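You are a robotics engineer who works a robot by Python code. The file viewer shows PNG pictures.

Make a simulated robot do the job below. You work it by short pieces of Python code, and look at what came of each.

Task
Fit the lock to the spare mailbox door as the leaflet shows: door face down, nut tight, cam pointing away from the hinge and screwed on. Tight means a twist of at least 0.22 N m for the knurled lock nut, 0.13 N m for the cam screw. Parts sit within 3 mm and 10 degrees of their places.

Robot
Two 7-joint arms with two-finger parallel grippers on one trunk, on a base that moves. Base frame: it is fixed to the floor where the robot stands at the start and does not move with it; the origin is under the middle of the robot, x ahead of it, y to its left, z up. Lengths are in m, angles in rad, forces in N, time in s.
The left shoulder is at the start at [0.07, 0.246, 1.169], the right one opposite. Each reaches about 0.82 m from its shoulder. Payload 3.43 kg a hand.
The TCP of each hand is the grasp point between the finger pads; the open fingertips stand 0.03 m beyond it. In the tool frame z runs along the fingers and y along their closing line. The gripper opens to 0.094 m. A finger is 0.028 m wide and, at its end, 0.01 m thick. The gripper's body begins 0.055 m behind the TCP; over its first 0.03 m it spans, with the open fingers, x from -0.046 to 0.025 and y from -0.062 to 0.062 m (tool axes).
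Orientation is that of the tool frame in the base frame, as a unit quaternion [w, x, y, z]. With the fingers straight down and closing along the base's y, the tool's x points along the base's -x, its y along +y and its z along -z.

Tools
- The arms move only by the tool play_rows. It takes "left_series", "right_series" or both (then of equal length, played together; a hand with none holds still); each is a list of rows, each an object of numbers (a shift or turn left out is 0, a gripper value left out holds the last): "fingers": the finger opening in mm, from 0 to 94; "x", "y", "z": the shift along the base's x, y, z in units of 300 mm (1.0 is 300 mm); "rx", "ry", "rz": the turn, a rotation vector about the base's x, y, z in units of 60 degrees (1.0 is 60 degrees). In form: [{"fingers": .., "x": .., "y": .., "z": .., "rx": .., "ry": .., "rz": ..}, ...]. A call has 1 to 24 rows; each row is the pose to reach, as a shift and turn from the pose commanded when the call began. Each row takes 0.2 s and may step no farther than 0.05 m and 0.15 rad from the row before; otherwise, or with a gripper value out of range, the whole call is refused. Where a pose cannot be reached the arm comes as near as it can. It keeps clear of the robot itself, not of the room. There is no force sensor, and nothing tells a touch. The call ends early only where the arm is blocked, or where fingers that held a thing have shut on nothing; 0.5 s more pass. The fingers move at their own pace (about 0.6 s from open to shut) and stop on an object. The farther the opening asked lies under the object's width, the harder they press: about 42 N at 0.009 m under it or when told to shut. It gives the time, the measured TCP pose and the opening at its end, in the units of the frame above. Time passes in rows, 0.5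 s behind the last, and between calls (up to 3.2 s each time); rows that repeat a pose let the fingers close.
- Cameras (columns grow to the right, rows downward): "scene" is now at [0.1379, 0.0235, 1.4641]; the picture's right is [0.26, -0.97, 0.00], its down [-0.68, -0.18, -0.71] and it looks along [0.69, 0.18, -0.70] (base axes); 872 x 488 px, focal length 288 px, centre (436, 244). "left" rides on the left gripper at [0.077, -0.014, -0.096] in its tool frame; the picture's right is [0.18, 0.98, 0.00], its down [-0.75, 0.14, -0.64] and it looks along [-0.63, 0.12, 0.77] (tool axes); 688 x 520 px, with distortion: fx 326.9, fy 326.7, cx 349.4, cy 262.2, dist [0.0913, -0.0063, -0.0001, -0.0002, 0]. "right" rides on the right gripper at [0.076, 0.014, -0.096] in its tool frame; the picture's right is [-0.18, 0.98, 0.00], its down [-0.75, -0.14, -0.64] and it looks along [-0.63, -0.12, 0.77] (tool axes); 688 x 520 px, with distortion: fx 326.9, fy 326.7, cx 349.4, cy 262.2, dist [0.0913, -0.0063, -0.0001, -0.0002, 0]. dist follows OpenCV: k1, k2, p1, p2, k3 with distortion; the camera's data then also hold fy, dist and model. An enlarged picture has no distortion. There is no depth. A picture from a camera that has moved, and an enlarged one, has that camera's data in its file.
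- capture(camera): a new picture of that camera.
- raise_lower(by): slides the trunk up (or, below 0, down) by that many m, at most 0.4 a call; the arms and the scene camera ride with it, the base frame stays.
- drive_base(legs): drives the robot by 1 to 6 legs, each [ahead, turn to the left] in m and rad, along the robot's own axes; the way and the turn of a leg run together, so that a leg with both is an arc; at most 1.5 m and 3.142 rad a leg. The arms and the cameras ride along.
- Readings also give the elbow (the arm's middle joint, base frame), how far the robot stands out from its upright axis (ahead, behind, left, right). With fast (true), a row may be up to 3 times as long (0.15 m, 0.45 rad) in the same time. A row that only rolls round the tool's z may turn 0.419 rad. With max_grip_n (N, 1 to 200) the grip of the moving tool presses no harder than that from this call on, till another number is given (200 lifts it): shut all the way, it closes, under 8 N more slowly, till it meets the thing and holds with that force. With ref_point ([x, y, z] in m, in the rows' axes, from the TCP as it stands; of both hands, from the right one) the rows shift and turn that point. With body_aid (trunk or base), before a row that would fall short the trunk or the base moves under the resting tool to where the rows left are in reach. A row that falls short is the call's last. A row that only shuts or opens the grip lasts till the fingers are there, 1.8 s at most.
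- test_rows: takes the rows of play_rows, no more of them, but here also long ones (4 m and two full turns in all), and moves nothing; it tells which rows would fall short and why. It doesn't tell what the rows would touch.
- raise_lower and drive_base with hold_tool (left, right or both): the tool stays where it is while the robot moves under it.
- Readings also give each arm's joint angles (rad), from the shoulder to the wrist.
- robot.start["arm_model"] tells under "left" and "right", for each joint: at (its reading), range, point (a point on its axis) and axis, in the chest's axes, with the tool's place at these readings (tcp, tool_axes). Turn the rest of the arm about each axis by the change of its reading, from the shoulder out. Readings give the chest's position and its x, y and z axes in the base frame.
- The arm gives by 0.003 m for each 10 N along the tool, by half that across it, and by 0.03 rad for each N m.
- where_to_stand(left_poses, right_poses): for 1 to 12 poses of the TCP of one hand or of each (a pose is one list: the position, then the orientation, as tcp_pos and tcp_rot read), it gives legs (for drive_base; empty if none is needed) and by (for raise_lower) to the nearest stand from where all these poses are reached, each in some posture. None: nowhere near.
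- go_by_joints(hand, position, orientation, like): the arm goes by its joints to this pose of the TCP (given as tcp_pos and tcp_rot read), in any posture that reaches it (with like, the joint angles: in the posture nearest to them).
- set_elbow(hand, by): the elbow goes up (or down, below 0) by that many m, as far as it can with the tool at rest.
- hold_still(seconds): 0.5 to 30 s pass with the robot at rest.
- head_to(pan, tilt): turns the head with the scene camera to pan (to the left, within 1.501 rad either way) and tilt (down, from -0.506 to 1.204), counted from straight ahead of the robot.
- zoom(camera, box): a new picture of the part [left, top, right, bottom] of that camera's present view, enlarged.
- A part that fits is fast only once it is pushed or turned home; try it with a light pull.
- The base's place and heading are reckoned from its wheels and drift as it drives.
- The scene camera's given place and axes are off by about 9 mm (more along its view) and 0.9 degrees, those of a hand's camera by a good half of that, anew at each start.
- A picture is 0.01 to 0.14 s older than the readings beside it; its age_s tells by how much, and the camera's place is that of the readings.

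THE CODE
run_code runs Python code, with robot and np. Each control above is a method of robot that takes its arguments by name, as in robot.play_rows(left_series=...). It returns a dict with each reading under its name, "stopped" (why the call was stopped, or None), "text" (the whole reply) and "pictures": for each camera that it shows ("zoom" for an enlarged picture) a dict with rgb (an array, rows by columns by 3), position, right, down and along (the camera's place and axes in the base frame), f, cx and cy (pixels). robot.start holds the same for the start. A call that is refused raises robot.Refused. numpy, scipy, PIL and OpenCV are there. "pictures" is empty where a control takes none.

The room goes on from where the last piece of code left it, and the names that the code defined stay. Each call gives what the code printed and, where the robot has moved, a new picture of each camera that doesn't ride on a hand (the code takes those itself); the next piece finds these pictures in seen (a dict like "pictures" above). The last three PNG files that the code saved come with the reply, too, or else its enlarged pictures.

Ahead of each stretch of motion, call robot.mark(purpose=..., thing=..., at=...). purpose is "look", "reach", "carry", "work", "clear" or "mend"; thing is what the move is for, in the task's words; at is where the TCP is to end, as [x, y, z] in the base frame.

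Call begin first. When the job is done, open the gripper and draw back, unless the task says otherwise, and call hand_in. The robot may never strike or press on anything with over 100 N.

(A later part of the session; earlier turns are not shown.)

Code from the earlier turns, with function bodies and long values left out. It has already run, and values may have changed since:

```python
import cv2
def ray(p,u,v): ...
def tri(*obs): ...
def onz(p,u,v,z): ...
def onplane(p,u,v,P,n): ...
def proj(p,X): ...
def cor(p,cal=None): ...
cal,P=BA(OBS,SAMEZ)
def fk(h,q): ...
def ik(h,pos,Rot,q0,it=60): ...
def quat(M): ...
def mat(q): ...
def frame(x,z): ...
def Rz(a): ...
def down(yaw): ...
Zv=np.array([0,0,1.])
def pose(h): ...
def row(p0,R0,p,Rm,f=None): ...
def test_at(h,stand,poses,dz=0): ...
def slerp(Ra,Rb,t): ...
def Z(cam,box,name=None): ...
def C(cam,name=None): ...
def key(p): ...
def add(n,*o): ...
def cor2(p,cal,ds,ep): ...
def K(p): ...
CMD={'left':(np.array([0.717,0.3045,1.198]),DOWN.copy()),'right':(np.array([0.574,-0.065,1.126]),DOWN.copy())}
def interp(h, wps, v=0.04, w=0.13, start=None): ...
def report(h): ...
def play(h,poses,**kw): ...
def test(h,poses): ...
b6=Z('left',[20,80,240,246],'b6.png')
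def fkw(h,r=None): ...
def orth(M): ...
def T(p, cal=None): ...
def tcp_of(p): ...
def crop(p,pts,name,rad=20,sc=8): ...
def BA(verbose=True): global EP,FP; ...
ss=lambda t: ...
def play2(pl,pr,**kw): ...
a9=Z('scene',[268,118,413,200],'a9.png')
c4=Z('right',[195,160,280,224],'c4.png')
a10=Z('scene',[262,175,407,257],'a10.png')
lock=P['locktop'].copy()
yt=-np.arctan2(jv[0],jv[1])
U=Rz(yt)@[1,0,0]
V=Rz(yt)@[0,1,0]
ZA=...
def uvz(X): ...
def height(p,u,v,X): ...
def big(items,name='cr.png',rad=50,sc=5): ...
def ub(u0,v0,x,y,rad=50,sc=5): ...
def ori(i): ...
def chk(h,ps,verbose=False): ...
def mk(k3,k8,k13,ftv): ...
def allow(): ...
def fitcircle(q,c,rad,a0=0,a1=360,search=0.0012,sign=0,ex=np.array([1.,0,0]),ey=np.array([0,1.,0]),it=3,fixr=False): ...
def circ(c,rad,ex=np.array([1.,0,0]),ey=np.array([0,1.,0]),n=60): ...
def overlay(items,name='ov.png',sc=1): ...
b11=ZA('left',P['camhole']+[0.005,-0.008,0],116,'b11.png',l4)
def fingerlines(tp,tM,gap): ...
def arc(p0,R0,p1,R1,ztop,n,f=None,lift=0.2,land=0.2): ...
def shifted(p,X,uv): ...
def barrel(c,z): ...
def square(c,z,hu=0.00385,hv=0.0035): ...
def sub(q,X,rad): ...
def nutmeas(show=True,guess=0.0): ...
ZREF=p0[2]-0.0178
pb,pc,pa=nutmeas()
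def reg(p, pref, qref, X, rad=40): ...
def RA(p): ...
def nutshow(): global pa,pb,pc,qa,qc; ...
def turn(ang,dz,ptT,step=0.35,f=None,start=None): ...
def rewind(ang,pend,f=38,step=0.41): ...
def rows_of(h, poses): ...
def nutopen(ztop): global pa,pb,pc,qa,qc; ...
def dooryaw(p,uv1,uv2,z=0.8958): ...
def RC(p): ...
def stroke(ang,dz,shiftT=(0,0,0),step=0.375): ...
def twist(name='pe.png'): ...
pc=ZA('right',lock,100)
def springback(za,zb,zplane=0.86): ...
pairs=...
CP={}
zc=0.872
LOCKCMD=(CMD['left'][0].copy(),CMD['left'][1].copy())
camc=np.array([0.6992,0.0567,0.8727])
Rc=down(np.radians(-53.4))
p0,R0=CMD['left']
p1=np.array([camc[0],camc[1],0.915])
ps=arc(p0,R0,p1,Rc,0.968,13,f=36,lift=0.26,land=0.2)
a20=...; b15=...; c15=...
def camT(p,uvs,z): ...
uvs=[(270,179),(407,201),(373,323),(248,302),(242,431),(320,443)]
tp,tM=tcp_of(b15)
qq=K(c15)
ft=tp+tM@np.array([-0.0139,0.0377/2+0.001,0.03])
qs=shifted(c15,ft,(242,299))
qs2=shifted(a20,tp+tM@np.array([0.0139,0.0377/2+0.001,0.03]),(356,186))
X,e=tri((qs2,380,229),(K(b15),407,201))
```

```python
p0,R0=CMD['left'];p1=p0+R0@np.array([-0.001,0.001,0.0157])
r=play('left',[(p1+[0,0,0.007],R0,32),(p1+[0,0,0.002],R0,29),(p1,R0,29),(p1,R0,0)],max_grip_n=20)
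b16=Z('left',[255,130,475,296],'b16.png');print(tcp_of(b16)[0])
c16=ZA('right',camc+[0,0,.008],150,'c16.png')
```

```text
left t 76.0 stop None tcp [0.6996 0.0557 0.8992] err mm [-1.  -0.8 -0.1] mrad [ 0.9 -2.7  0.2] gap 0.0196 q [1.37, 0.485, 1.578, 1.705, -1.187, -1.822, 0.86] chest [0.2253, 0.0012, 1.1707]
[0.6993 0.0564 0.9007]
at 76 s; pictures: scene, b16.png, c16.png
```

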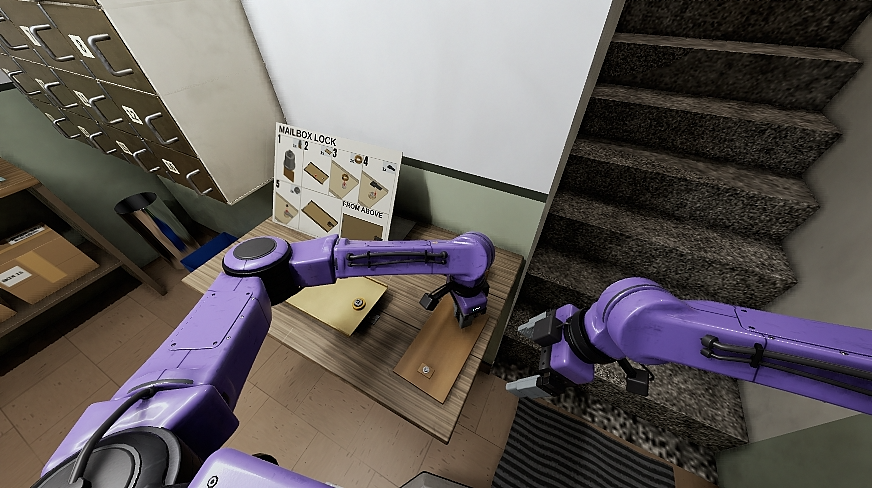

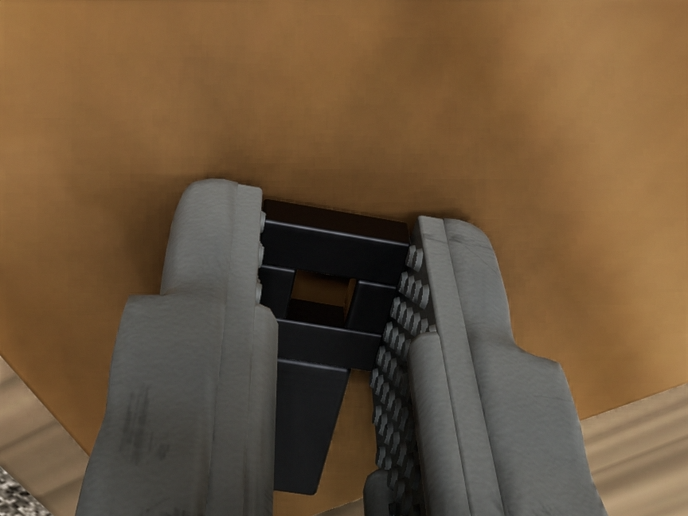

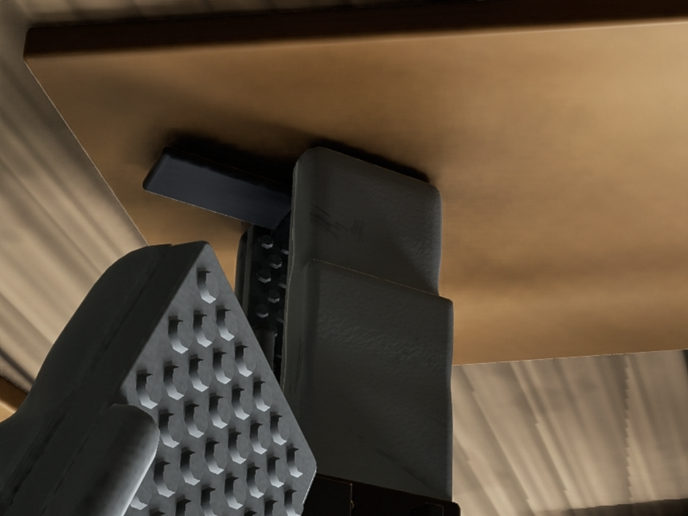

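```python
Q=np.array([onz(T(b16),*uv,0.0257) for uv in ((295,270),(358,281),(345,329),(286,320))]);print(Q);camH=Q.mean(0);print(camH)
p0,R0=CMD['left'];R1=down(yt-np.pi/2)
p1=LOCKCMD[0].copy();p1[2]=ZREF+0.0135;p1=p1-R1@np.array([camH[0],camH[1],0])
ps=arc(p0,R0,p1,R1,0.965,13)
if chk('left',ps):
    robot.mark(purpose='carry',thing='cam',at=[float(p1[0]),float(p1[1]),0.939])
    r=play('left',ps)
    b17=Z('left',[255,130,475,296],'b17.png');print(tcp_of(b17)[0])
    c17=ZA('right',lock,100,'c17.png');a21=ZA('scene',lock,100,'a21.png')
```

```text
[[ 0.0048 -0.0045  0.0257]
 [ 0.0047  0.0043  0.0257]
 [-0.0034  0.0043  0.0257]
 [-0.0035 -0.0042  0.0257]]
[ 0.0007 -0.      0.0257]
max step 0.031 max turn 0.085 wrist dist 0.366 0.453
every row is in reach
left t 78.9 stop None tcp [0.6558 0.2922 0.9499] err mm [-1.1  0.9 -0.2] mrad [-1.8 -4.1  6.6] gap 0.0196 q [1.274, 1.262, 1.806, 2.094, -1.056, -1.911, -0.339] chest [0.2245, 0.0012, 1.1694]
[0.6548 0.2924 0.9513]
at 79 s; pictures: scene, b17.png, c17.png, a21.png
```

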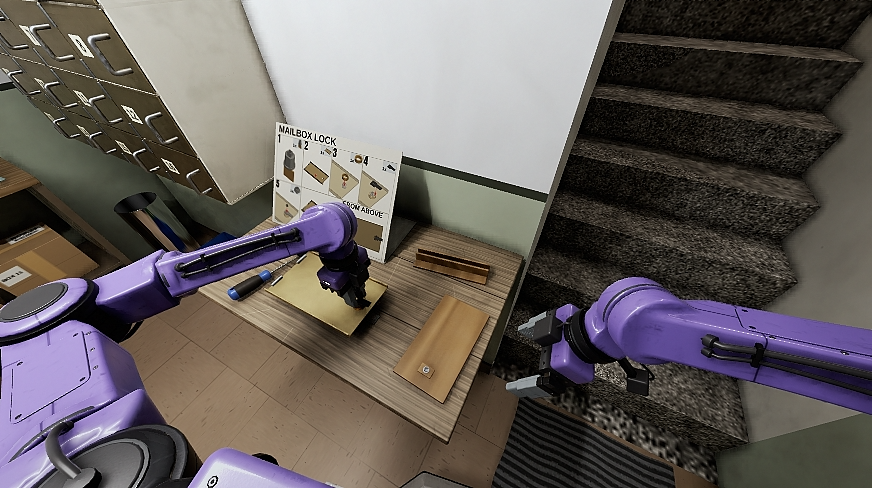

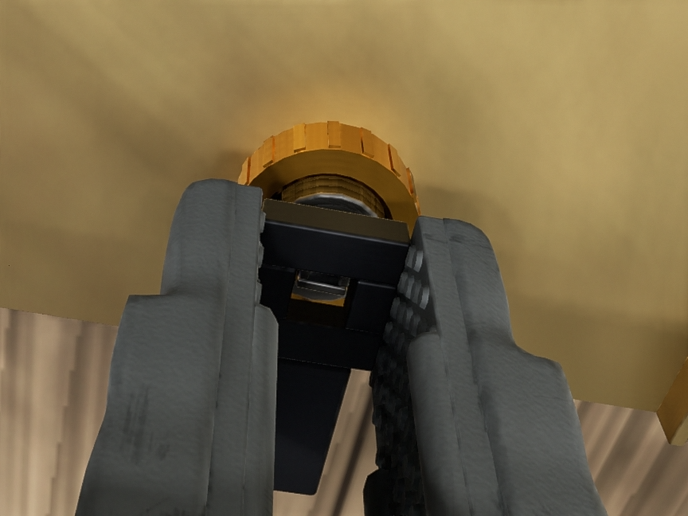

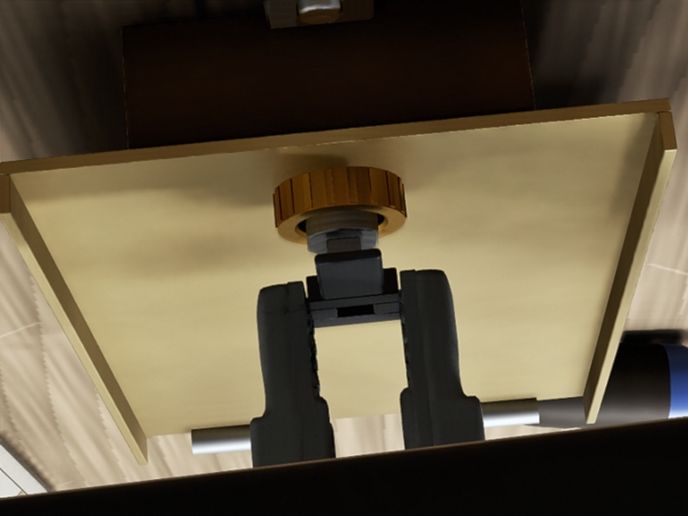

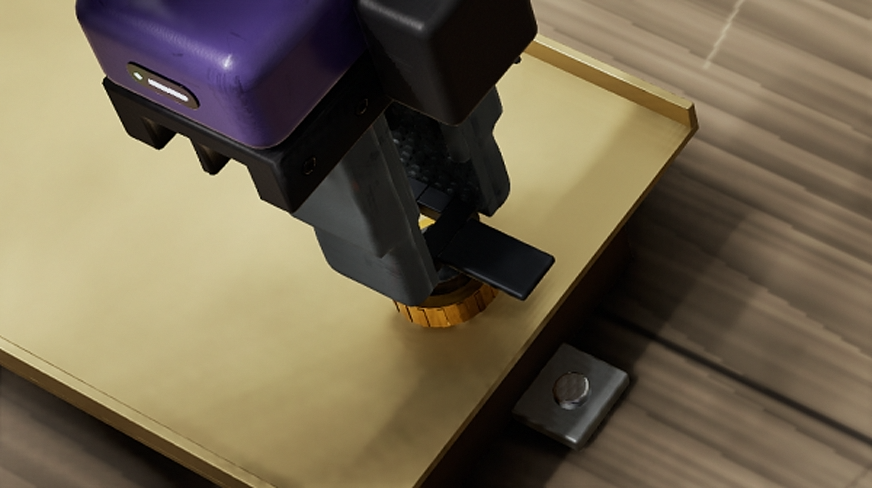

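```python
def bright(q,g=0.55):
    q=dict(q);q['rgb']=(255*(q['rgb']/255.)**g).astype(np.uint8);return q
qc=RC(c17);qa=RA(a21);qb=K(b17)
nb=fitcircle(qb,lock-[0,0,0.0097],0.0147,a0=25,a1=135,search=0.0012,fixr=True);print(uvz(nb[0]-lock)*1e3,nb[2])
nc=fitcircle(qc,lock-[0,0,0.0097],0.0147,a0=-200,a1=0,search=0.0006,fixr=True);print(uvz(nc[0]-lock)*1e3,nc[2])
qb['position']=qb['position']-(nb[0]+[0,0,0.0097]-lock)
X,e=tri((qc,355.5,310.5),(qb,*proj(T(b17),camH)[0]));print('cam hole top rel lock',uvz(X-lock)*1e3,e)
def camlines(X):
    f=lambda pts:np.array([X+U*a+V*b+Zv*c for a,b,c in np.array(pts)*1e-3])
    return [f([(4.4,4.1,0),(4.4,-4.1,0),(-4.4,-4.1,0),(-4.4,4.1,0),(4.4,4.1,0)]),f([(10,11,0),(10,-11,0),(6.8,-11,0),(6.8,-37.8,0),(-6.8,-37.8,0),(-6.8,-11,0),(-10,-11,0),(-10,11,0),(10,11,0)])]
cv_=camlines(X)+[square(lock,0),circ(lock-[0,0,.0097],0.0147),barrel(lock,-0.0061)]
overlay([(sub(bright(qa),lock,125),cv_),(sub(bright(qc),lock,110),cv_)],'ov.png',3);overlay([(sub(bright(qb),lock,130),cv_),(sub(bright(qb),lock,130),[])],'ov2.png',3)
```

```text
reg right 1.9 6.1 0.8
reg scene -1.4 -1.6 0.87
[ 0.3172 -1.8141 -9.7   ] 3.8055474470902184e-05
[-0.052   0.2385 -9.7   ] 0.00015349453460846482
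cam hole top rel lock [-1.3386  1.3539 10.1102] [0.0001, 0.0001]
at 79 s; pictures: ov.png, ov2.png
```

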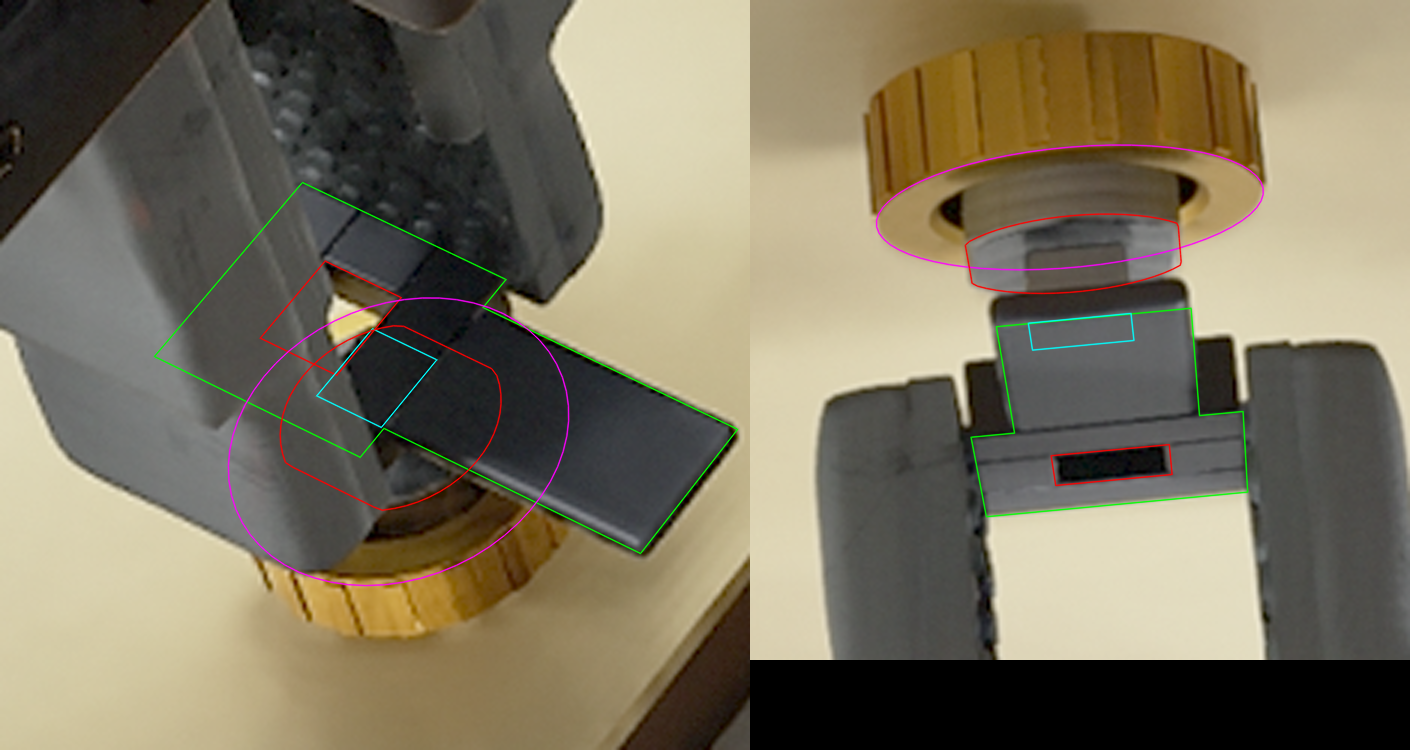

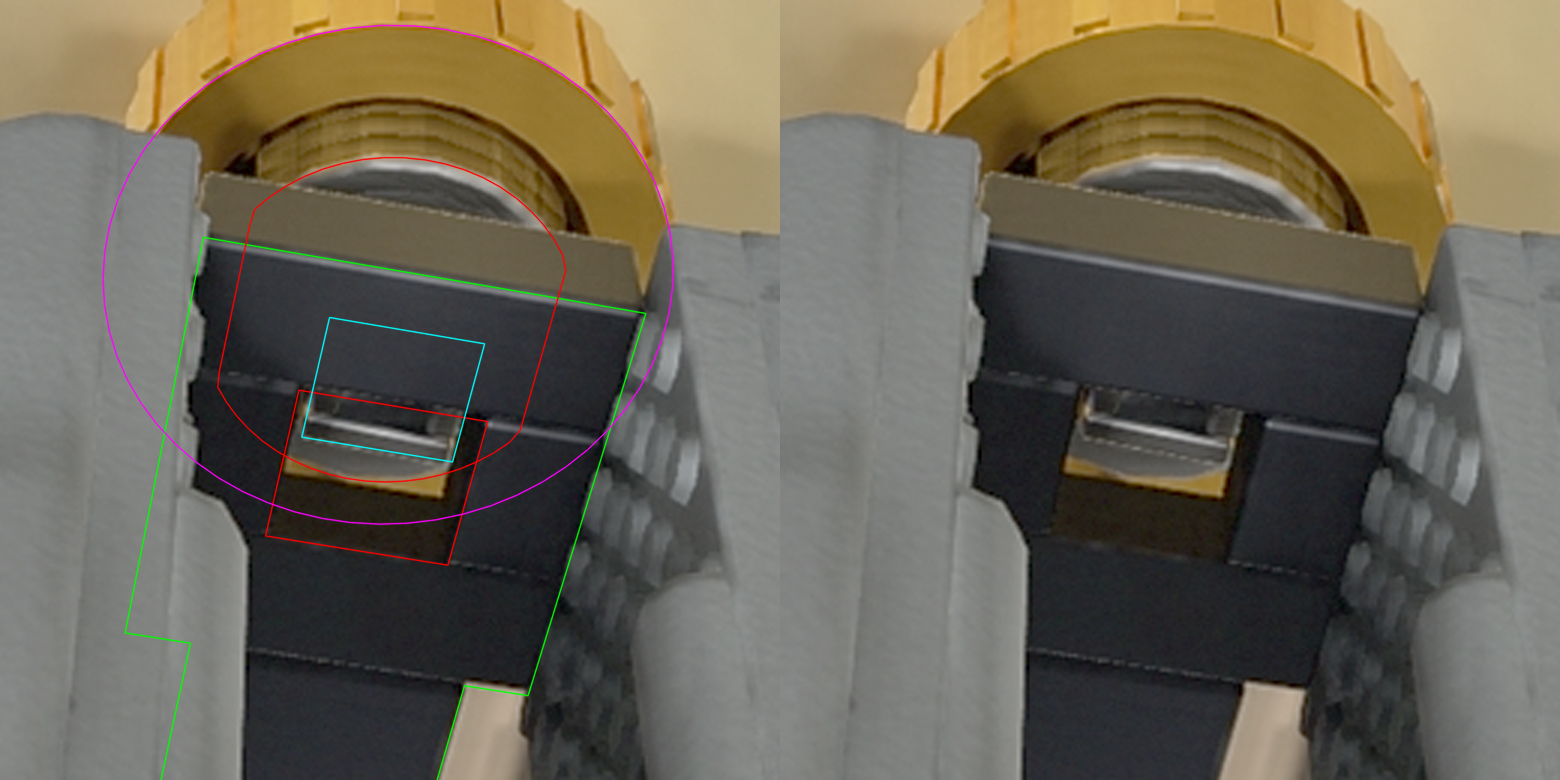

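```python
def cammeas(Xguess,uvc=None,show=True):
    global pb,pc,pa,qa,qb,qc
    pb=Z('left',[255,130,475,296]);pc=ZA('right',lock,100);pa=ZA('scene',lock,100)
    qc=RC(pc);qa=RA(pa);qb=K(pb)
    for k in range(2):
        nb=fitcircle(qb,lock-[0,0,0.0097]+(V*-0.0012 if k==0 else 0),0.0147,a0=35,a1=125,search=0.0012,fixr=True)
        qb['position']=qb['position']-(nb[0]+[0,0,0.0097]-lock)
    q1=dict(QCAM);qq=reg(pc,c17,QCAM,XC0,30) if False else None
    # follow the cam in the side and scene pictures by template
    def track(p,q,pref,qref,dX,rad):
        u,v=proj(qref,XC0+dX)[0];u2,v2=proj(q,Xguess+dX)[0]
        g=lambda im:np.log(cv2.cvtColor(np.ascontiguousarray(im),cv2.COLOR_RGB2GRAY).astype(np.float32)+5)
        A=cv2.getRectSubPix(g(pref['rgb']),(2*rad[0]+1,2*rad[1]+1),(float(u),float(v)));B=cv2.getRectSubPix(g(p['rgb']),(2*rad[0]+31,2*rad[1]+31),(float(u2),float(v2)))
        m=cv2.matchTemplate(B,A,cv2.TM_CCOEFF_NORMED);j,i=np.unravel_index(np.argmax(m[1:-1,1:-1]),(29,29));j+=1;i+=1
        dx=i-15+0.5*(m[j,i-1]-m[j,i+1])/(m[j,i-1]-2*m[j,i]+m[j,i+1]);dy=j-15+0.5*(m[j-1,i]-m[j+1,i])/(m[j-1,i]-2*m[j,i]+m[j+1,i])
        print('track',round(dx,1),round(dy,1),m[j,i]);return proj(q,Xguess)[0]+[dx,dy]
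    uc=track(pc,qc,c17,QCAM,np.array([0,0,0.002]),(50,18))
    X,e=tri((qc,*uc),(qb,*proj(T(pb),camH)[0]));print('cam hole top rel lock',uvz(X-lock)*1e3,e)
    cv_=camlines(X)+[square(lock,0),circ(lock-[0,0,.0097],0.0147)]
    overlay([(sub(bright(qa),lock,125),cv_),(sub(bright(qc),lock,110),cv_)],'ov.png',3);overlay([(sub(bright(qb),lock,130),cv_),(sub(bright(qb),lock,130),[])],'ov2.png',3)
    return X
QCAM=qc;XC0=X.copy()
p0,R0=CMD['left'];d=lock-X;d[2]=-0.0028
R1=Rz(-0.004)@R0
r=play('left',[(p0+d*[1,1,.5],R1,None),(p0+d,R1,None)])
X=cammeas(X+d)
```

```text
left t 79.6 stop None tcp [0.6577 0.2891 0.948 ] err mm [-0.3 -0.6  0.7] mrad [-1.8 -4.1 -0.7] gap 0.0196 q [1.272, 1.248, 1.801, 2.086, -1.065, -1.908, -0.344] chest [0.2247, 0.001, 1.1694]
reg right 0.1 -1.7 0.85
reg scene -1.0 -1.6 0.91
track -7.7 -0.5 0.97634214
cam hole top rel lock [ 1.6365 -1.6568  7.4952] [0.0, 0.0]
at 80 s; pictures: scene, ov.png, ov2.png
```

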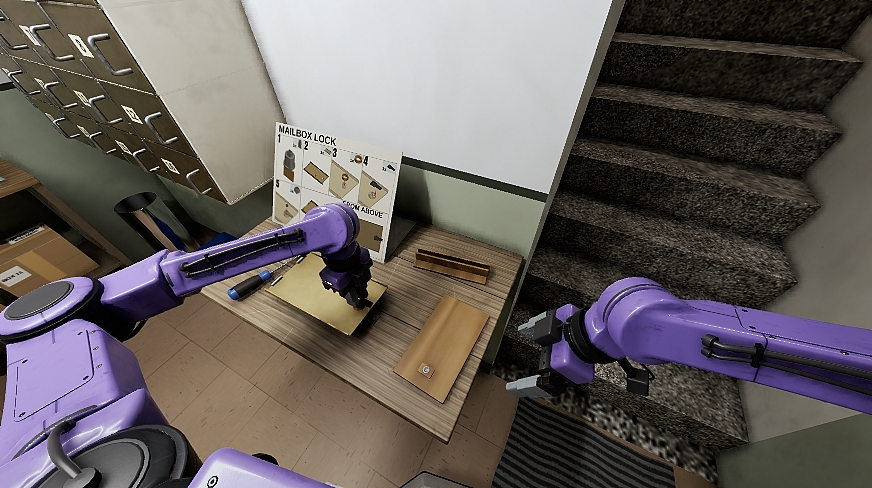

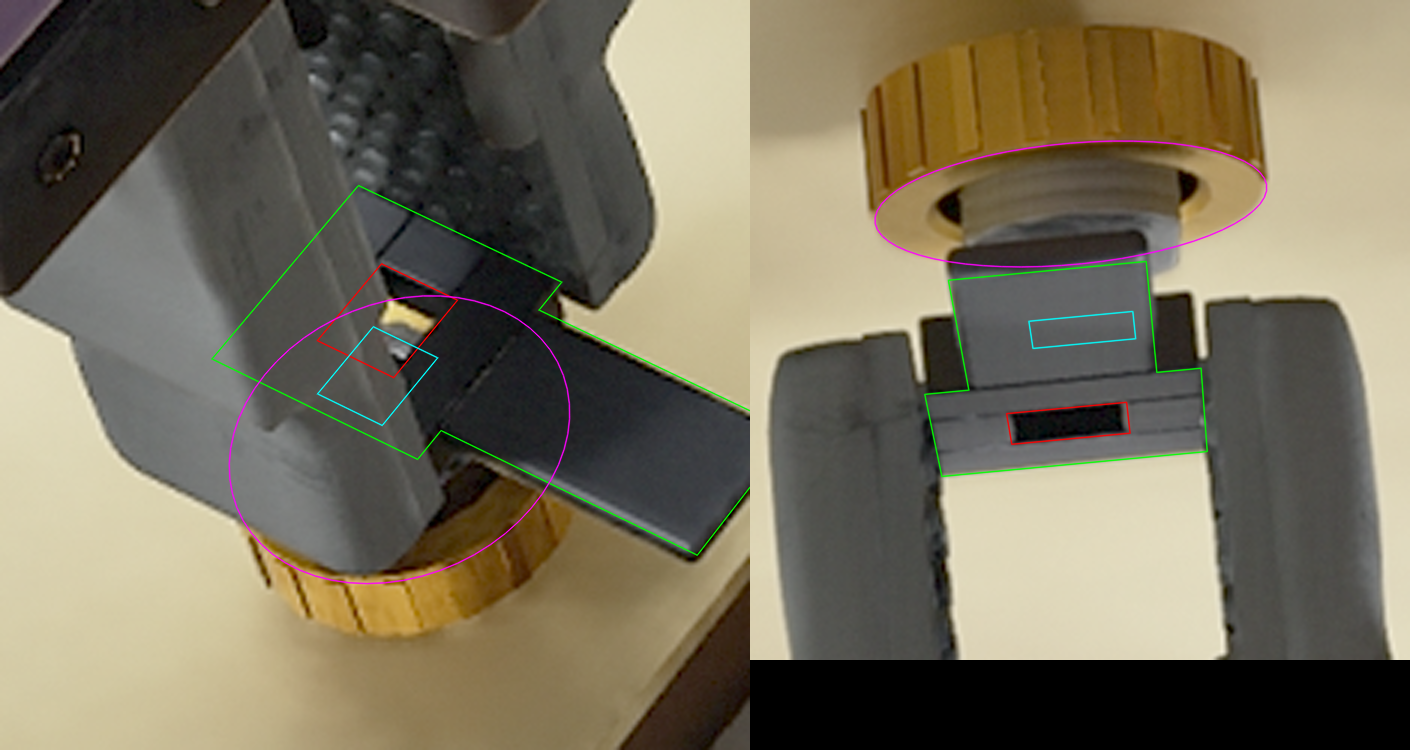

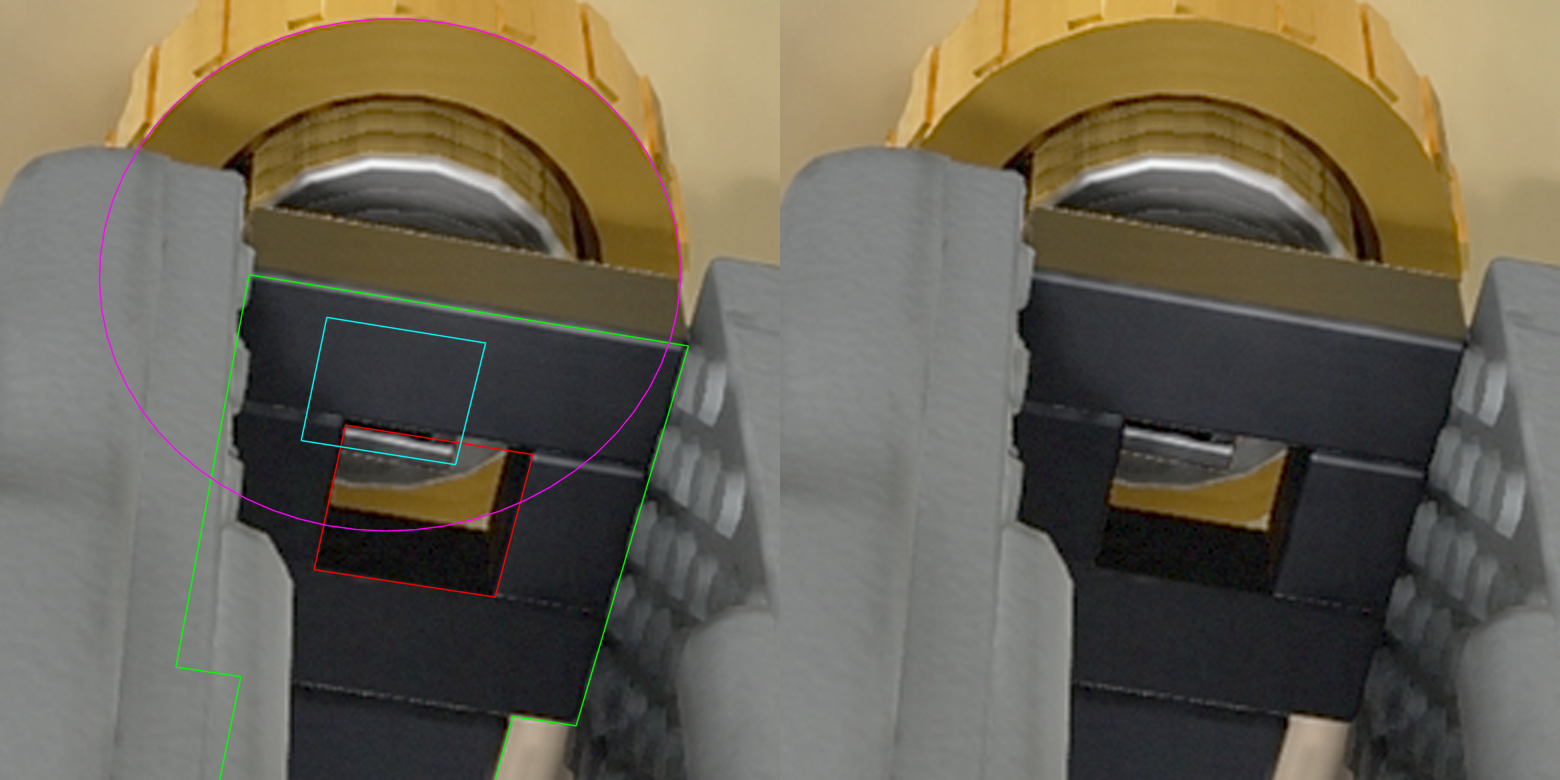

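```python
p0,R0=CMD['left'];d=(lock-X)*0.9;d[2]=-0.0003
r=play('left',[(p0+d*.5,R0,None),(p0+d,R0,None)])
X=cammeas(X+d)
```

```text
left t 80.5 stop None tcp [0.6553 0.2917 0.9459] err mm [-1.5  0.2 -1.1] mrad [-1.8 -4.1 -0.7] gap 0.0196 q [1.271, 1.258, 1.801, 2.093, -1.066, -1.901, -0.349] chest [0.2245, 0.0012, 1.1694]
reg right 0.0 -1.6 0.81
reg scene -1.3 -1.5 0.88
track 4.5 -2.1 0.9821492
cam hole top rel lock [-0.8465  0.188   6.7034] [0.0, 0.0]
at 80 s; pictures: scene, ov.png, ov2.png
```

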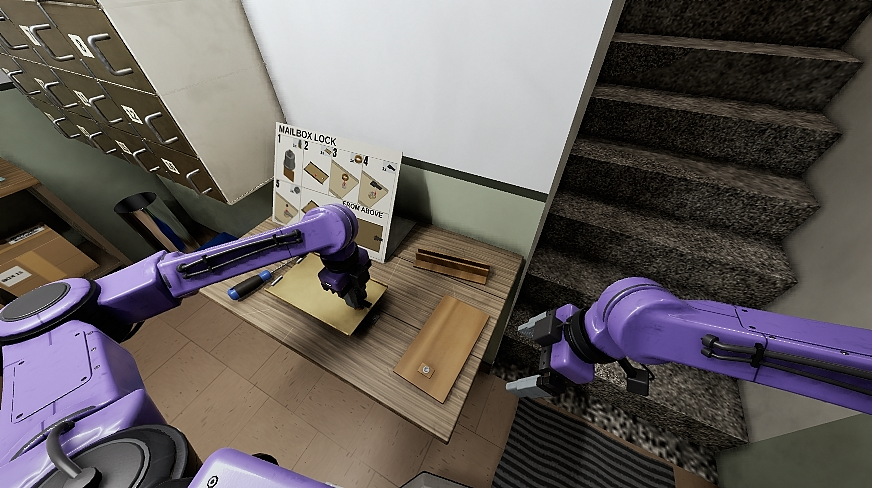

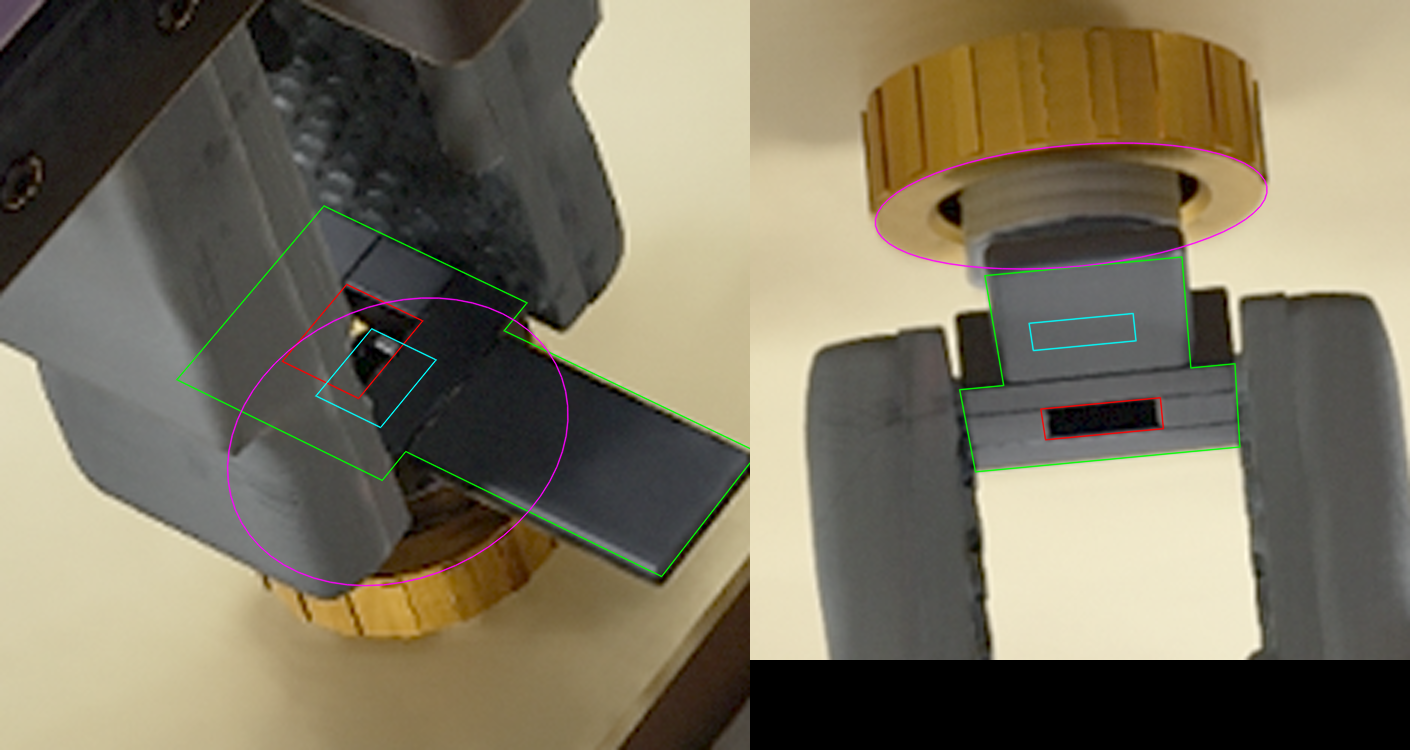

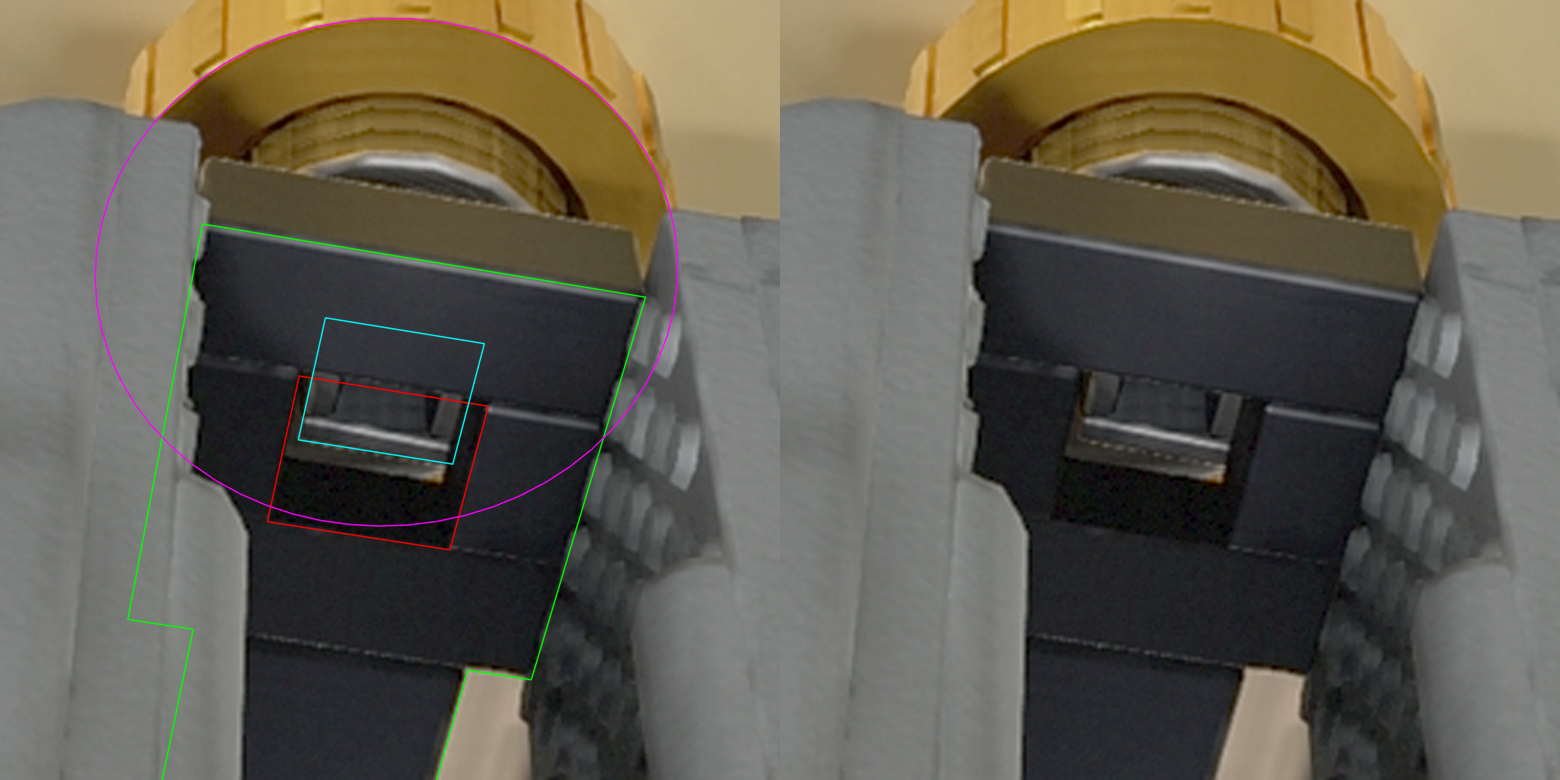

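```python
p0,R0=CMD['left'];d=U*0.0006
r=play('left',[(p0+d+[0,0,-z],R0,None) for z in (0.0004,0.0012,0.002,0.003)])
X=cammeas(X+d+[0,0,-0.0025])
```

```text
left t 81.6 stop None tcp [0.6575 0.2914 0.9439] err mm [ 0.1  0.  -0.1] mrad [-1.8 -4.1 -0.7] gap 0.0196 q [1.267, 1.253, 1.796, 2.087, -1.077, -1.894, -0.354] chest [0.2245, 0.0012, 1.1694]
reg right -0.2 -2.1 0.84
reg scene -1.2 -1.6 0.88
track -2.4 -2.1 0.98286706
cam hole top rel lock [0.2418 0.1737 3.6823] [0.0, 0.0]
at 82 s; pictures: scene, ov.png, ov2.png
```

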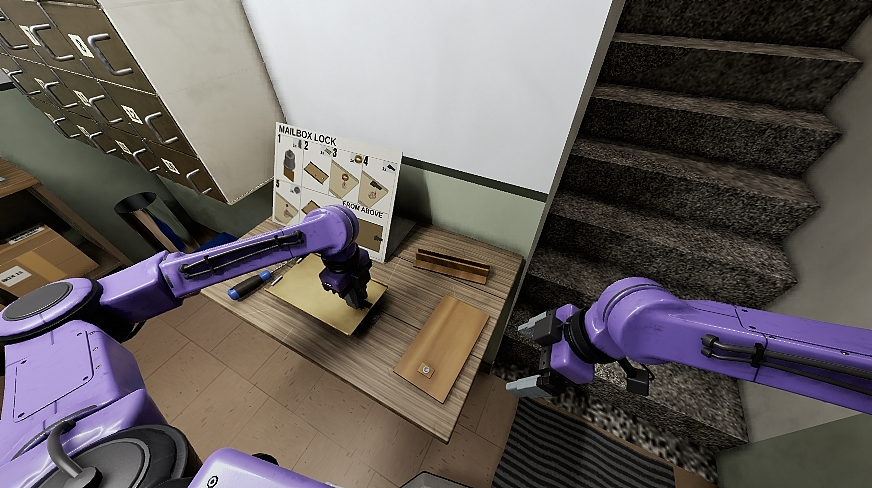

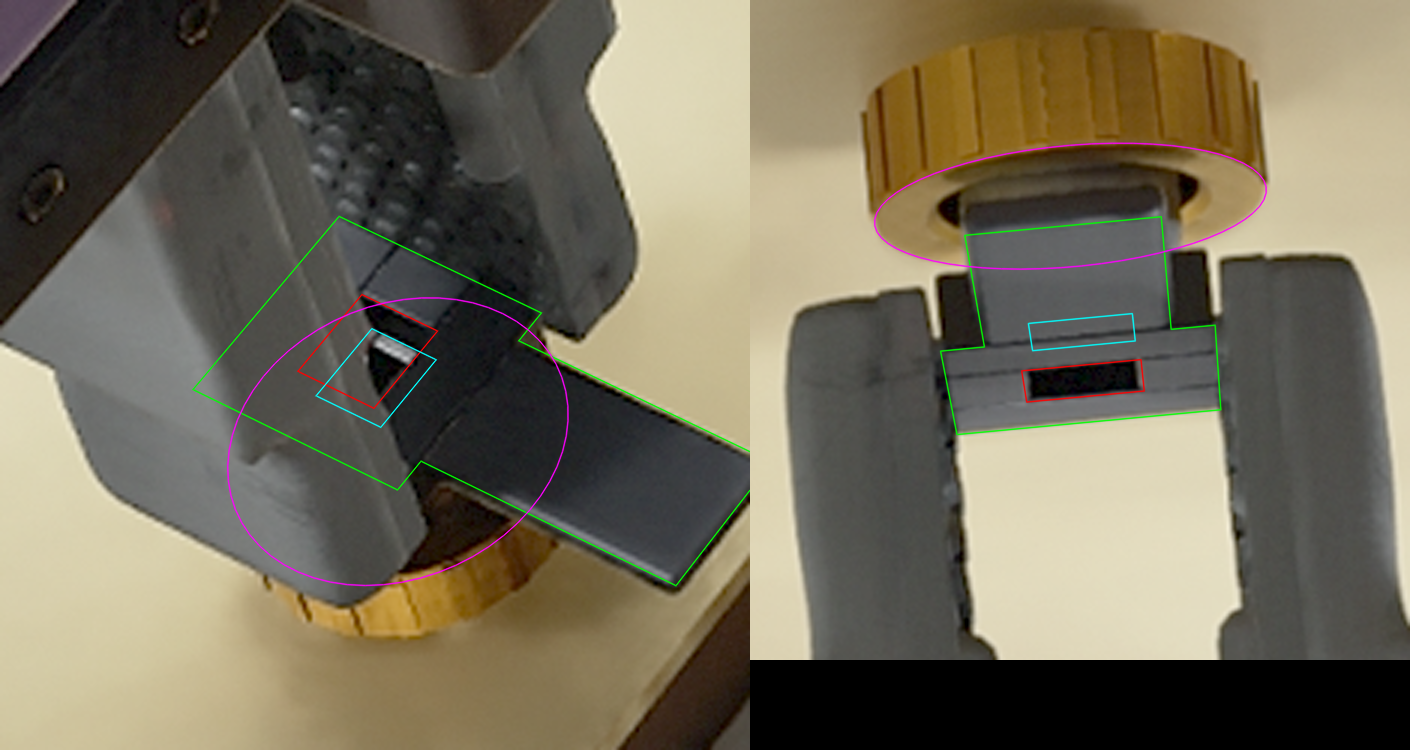

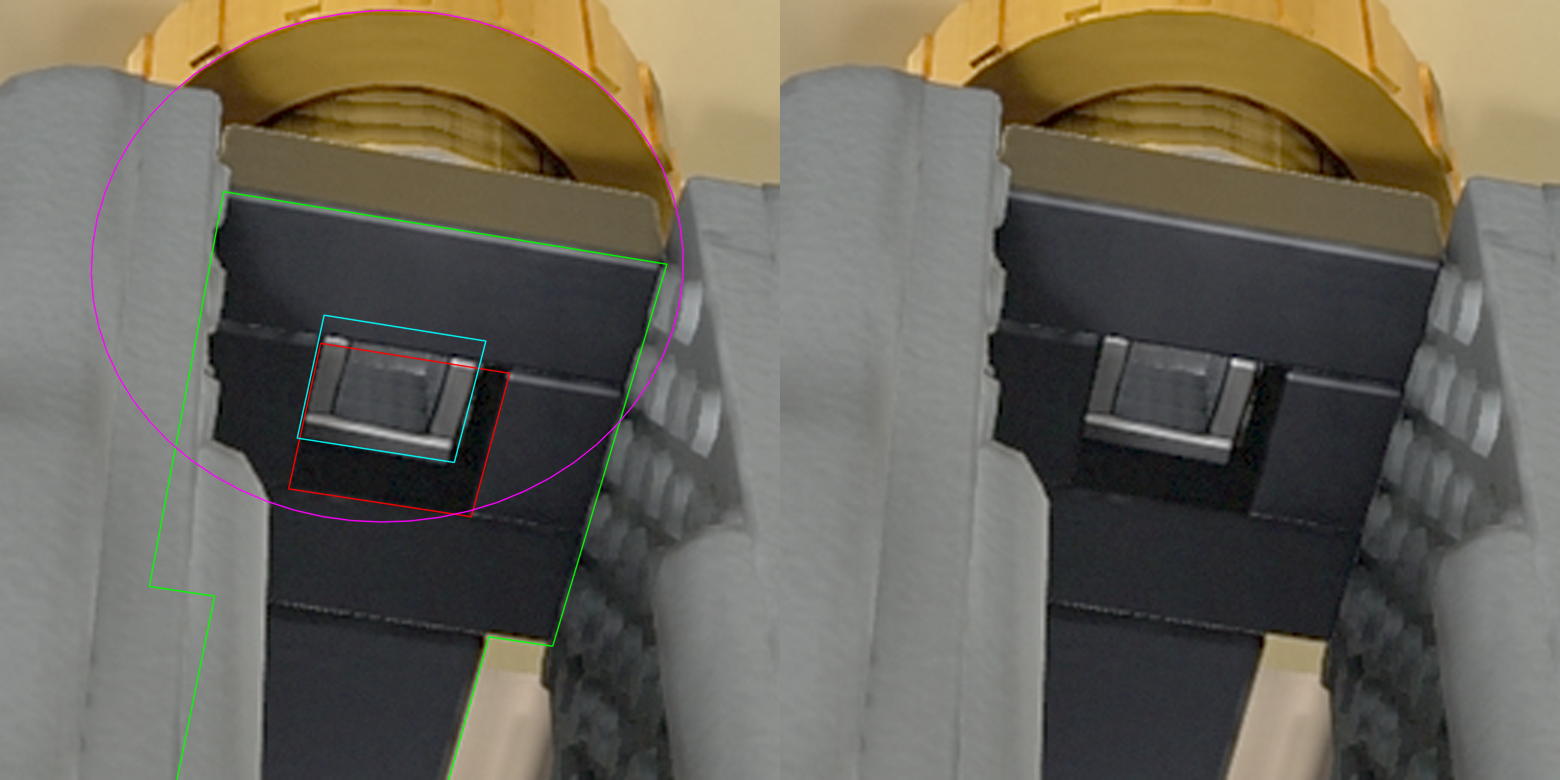

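```python
p0,R0=CMD['left']
r=play('left',[(p0+[0,0,-z],R0,None) for z in (0.002,0.0037,0.005)])
X=cammeas(X+[0,0,-0.0037])
scr=P['screw'].copy()
c18=ZA('right',scr-[0,0,.003],60,'c18.png')
```

```text
left t 82.4 stop None tcp [0.6563 0.2908 0.9402] err mm [-1.1 -0.6  1.2] mrad [-1.8 -4.1 -0.7] gap 0.0196 q [1.262, 1.253, 1.792, 2.084, -1.087, -1.883, -0.36] chest [0.2242, 0.001, 1.1695]
reg right -0.0 -1.6 0.78
reg scene -1.5 -1.3 0.87
track -0.1 2.8 0.80734473
cam hole top rel lock [0.2909 0.368  0.5569] [0.0, 0.0]
at 82 s; pictures: scene, ov.png, ov2.png, c18.png
```

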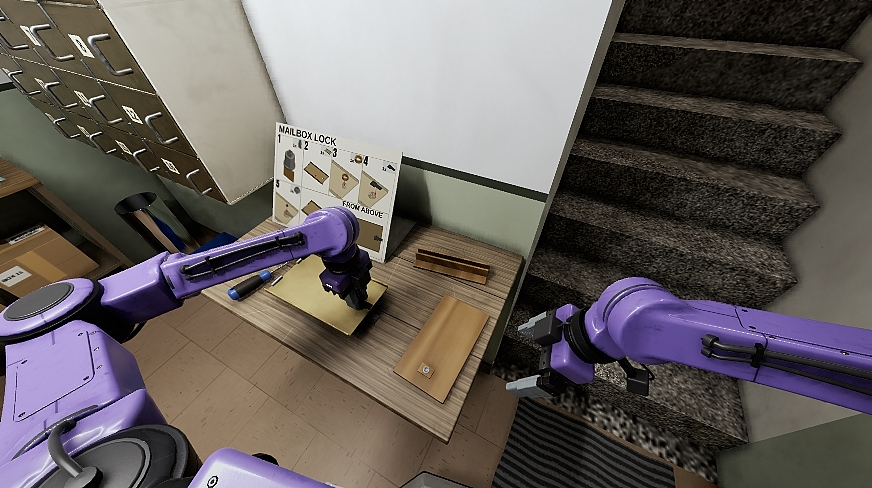

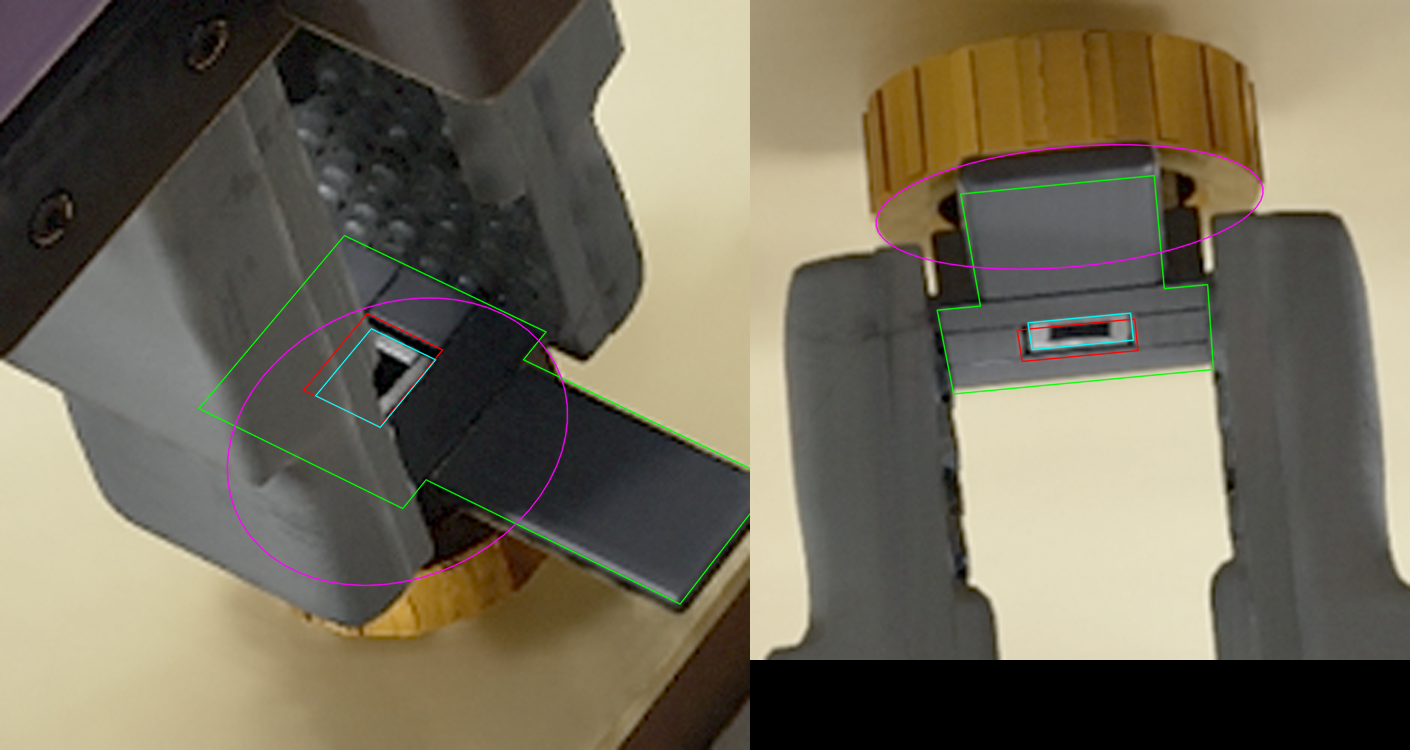

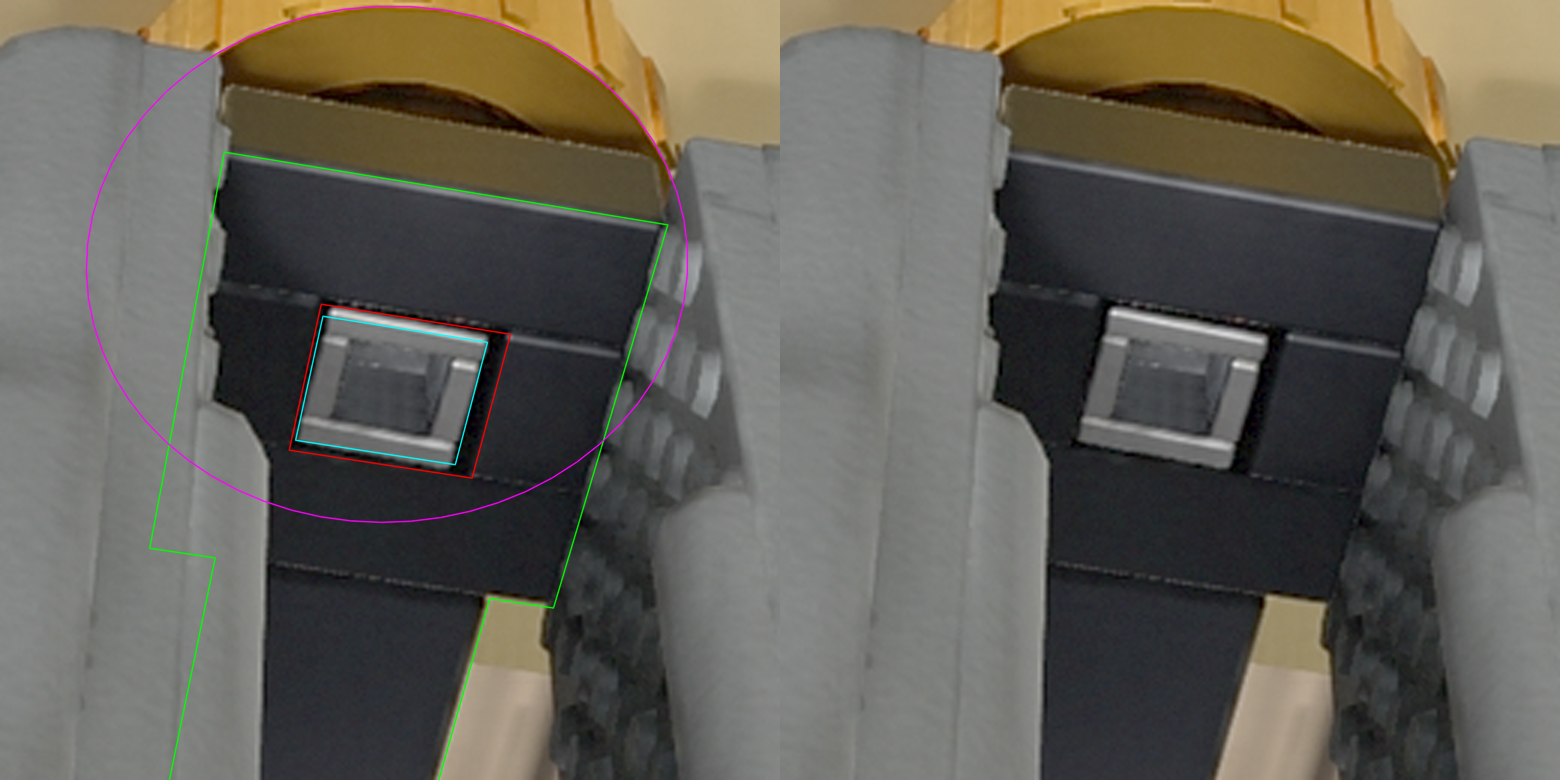

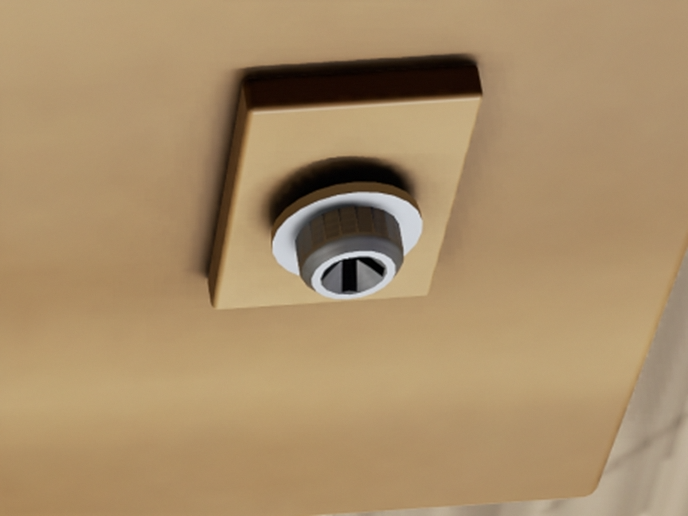

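```python
q=K(c18);ctop=onz(q,353.5,275.5,scr[2]);print(ctop,scr)
q=shifted(c18,scr,(353.5,275.5))
def hz(q,u,v,X):
    o,dd=ray(q,u,v);t=((np.array(X)-o)[:2]@dd[:2])/(dd[:2]@dd[:2]);return o+dd*t
w=hz(q,347,236,scr);print('washer top',w-scr)
print('washer r',np.linalg.norm(onz(q,272,248,w[2])-onz(q,423,224,w[2]))/2,'head r',np.linalg.norm(onz(q,298,268,scr[2]-.002)-onz(q,404,254,scr[2]-.002))/2,'top r',np.linalg.norm(onz(q,312,281,scr[2])-onz(q,395,270,scr[2]))/2)
B=onz(q,478,64,0.8665);print('block top',hz(q,482,96,B)-scr)
cv_=[circ(scr,0.0035),circ(scr-[0,0,.0015],0.0045),circ(scr+[0,0,w[2]-scr[2]],0.0045),circ(scr+[0,0,w[2]-scr[2]],0.0064),circ(scr+[0,0,w[2]-scr[2]-.001],0.0064)]
overlay([(sub(q,scr-[0,0,.004],120),cv_)],'ov.png',4)
big([(a9,178,428),(a10,213,90)],rad=35,sc=7)
```

```text
[0.5649 0.1024 0.8778] [0.5652 0.1038 0.8778]
washer top [ 0.     -0.     -0.0041]
washer r 0.0066206944898224976 head r 0.004643388035957854 top r 0.0036193435175543047
block top [-0.0135 -0.0106 -0.008 ]
at 82 s; pictures: ov.png, cr.png
```

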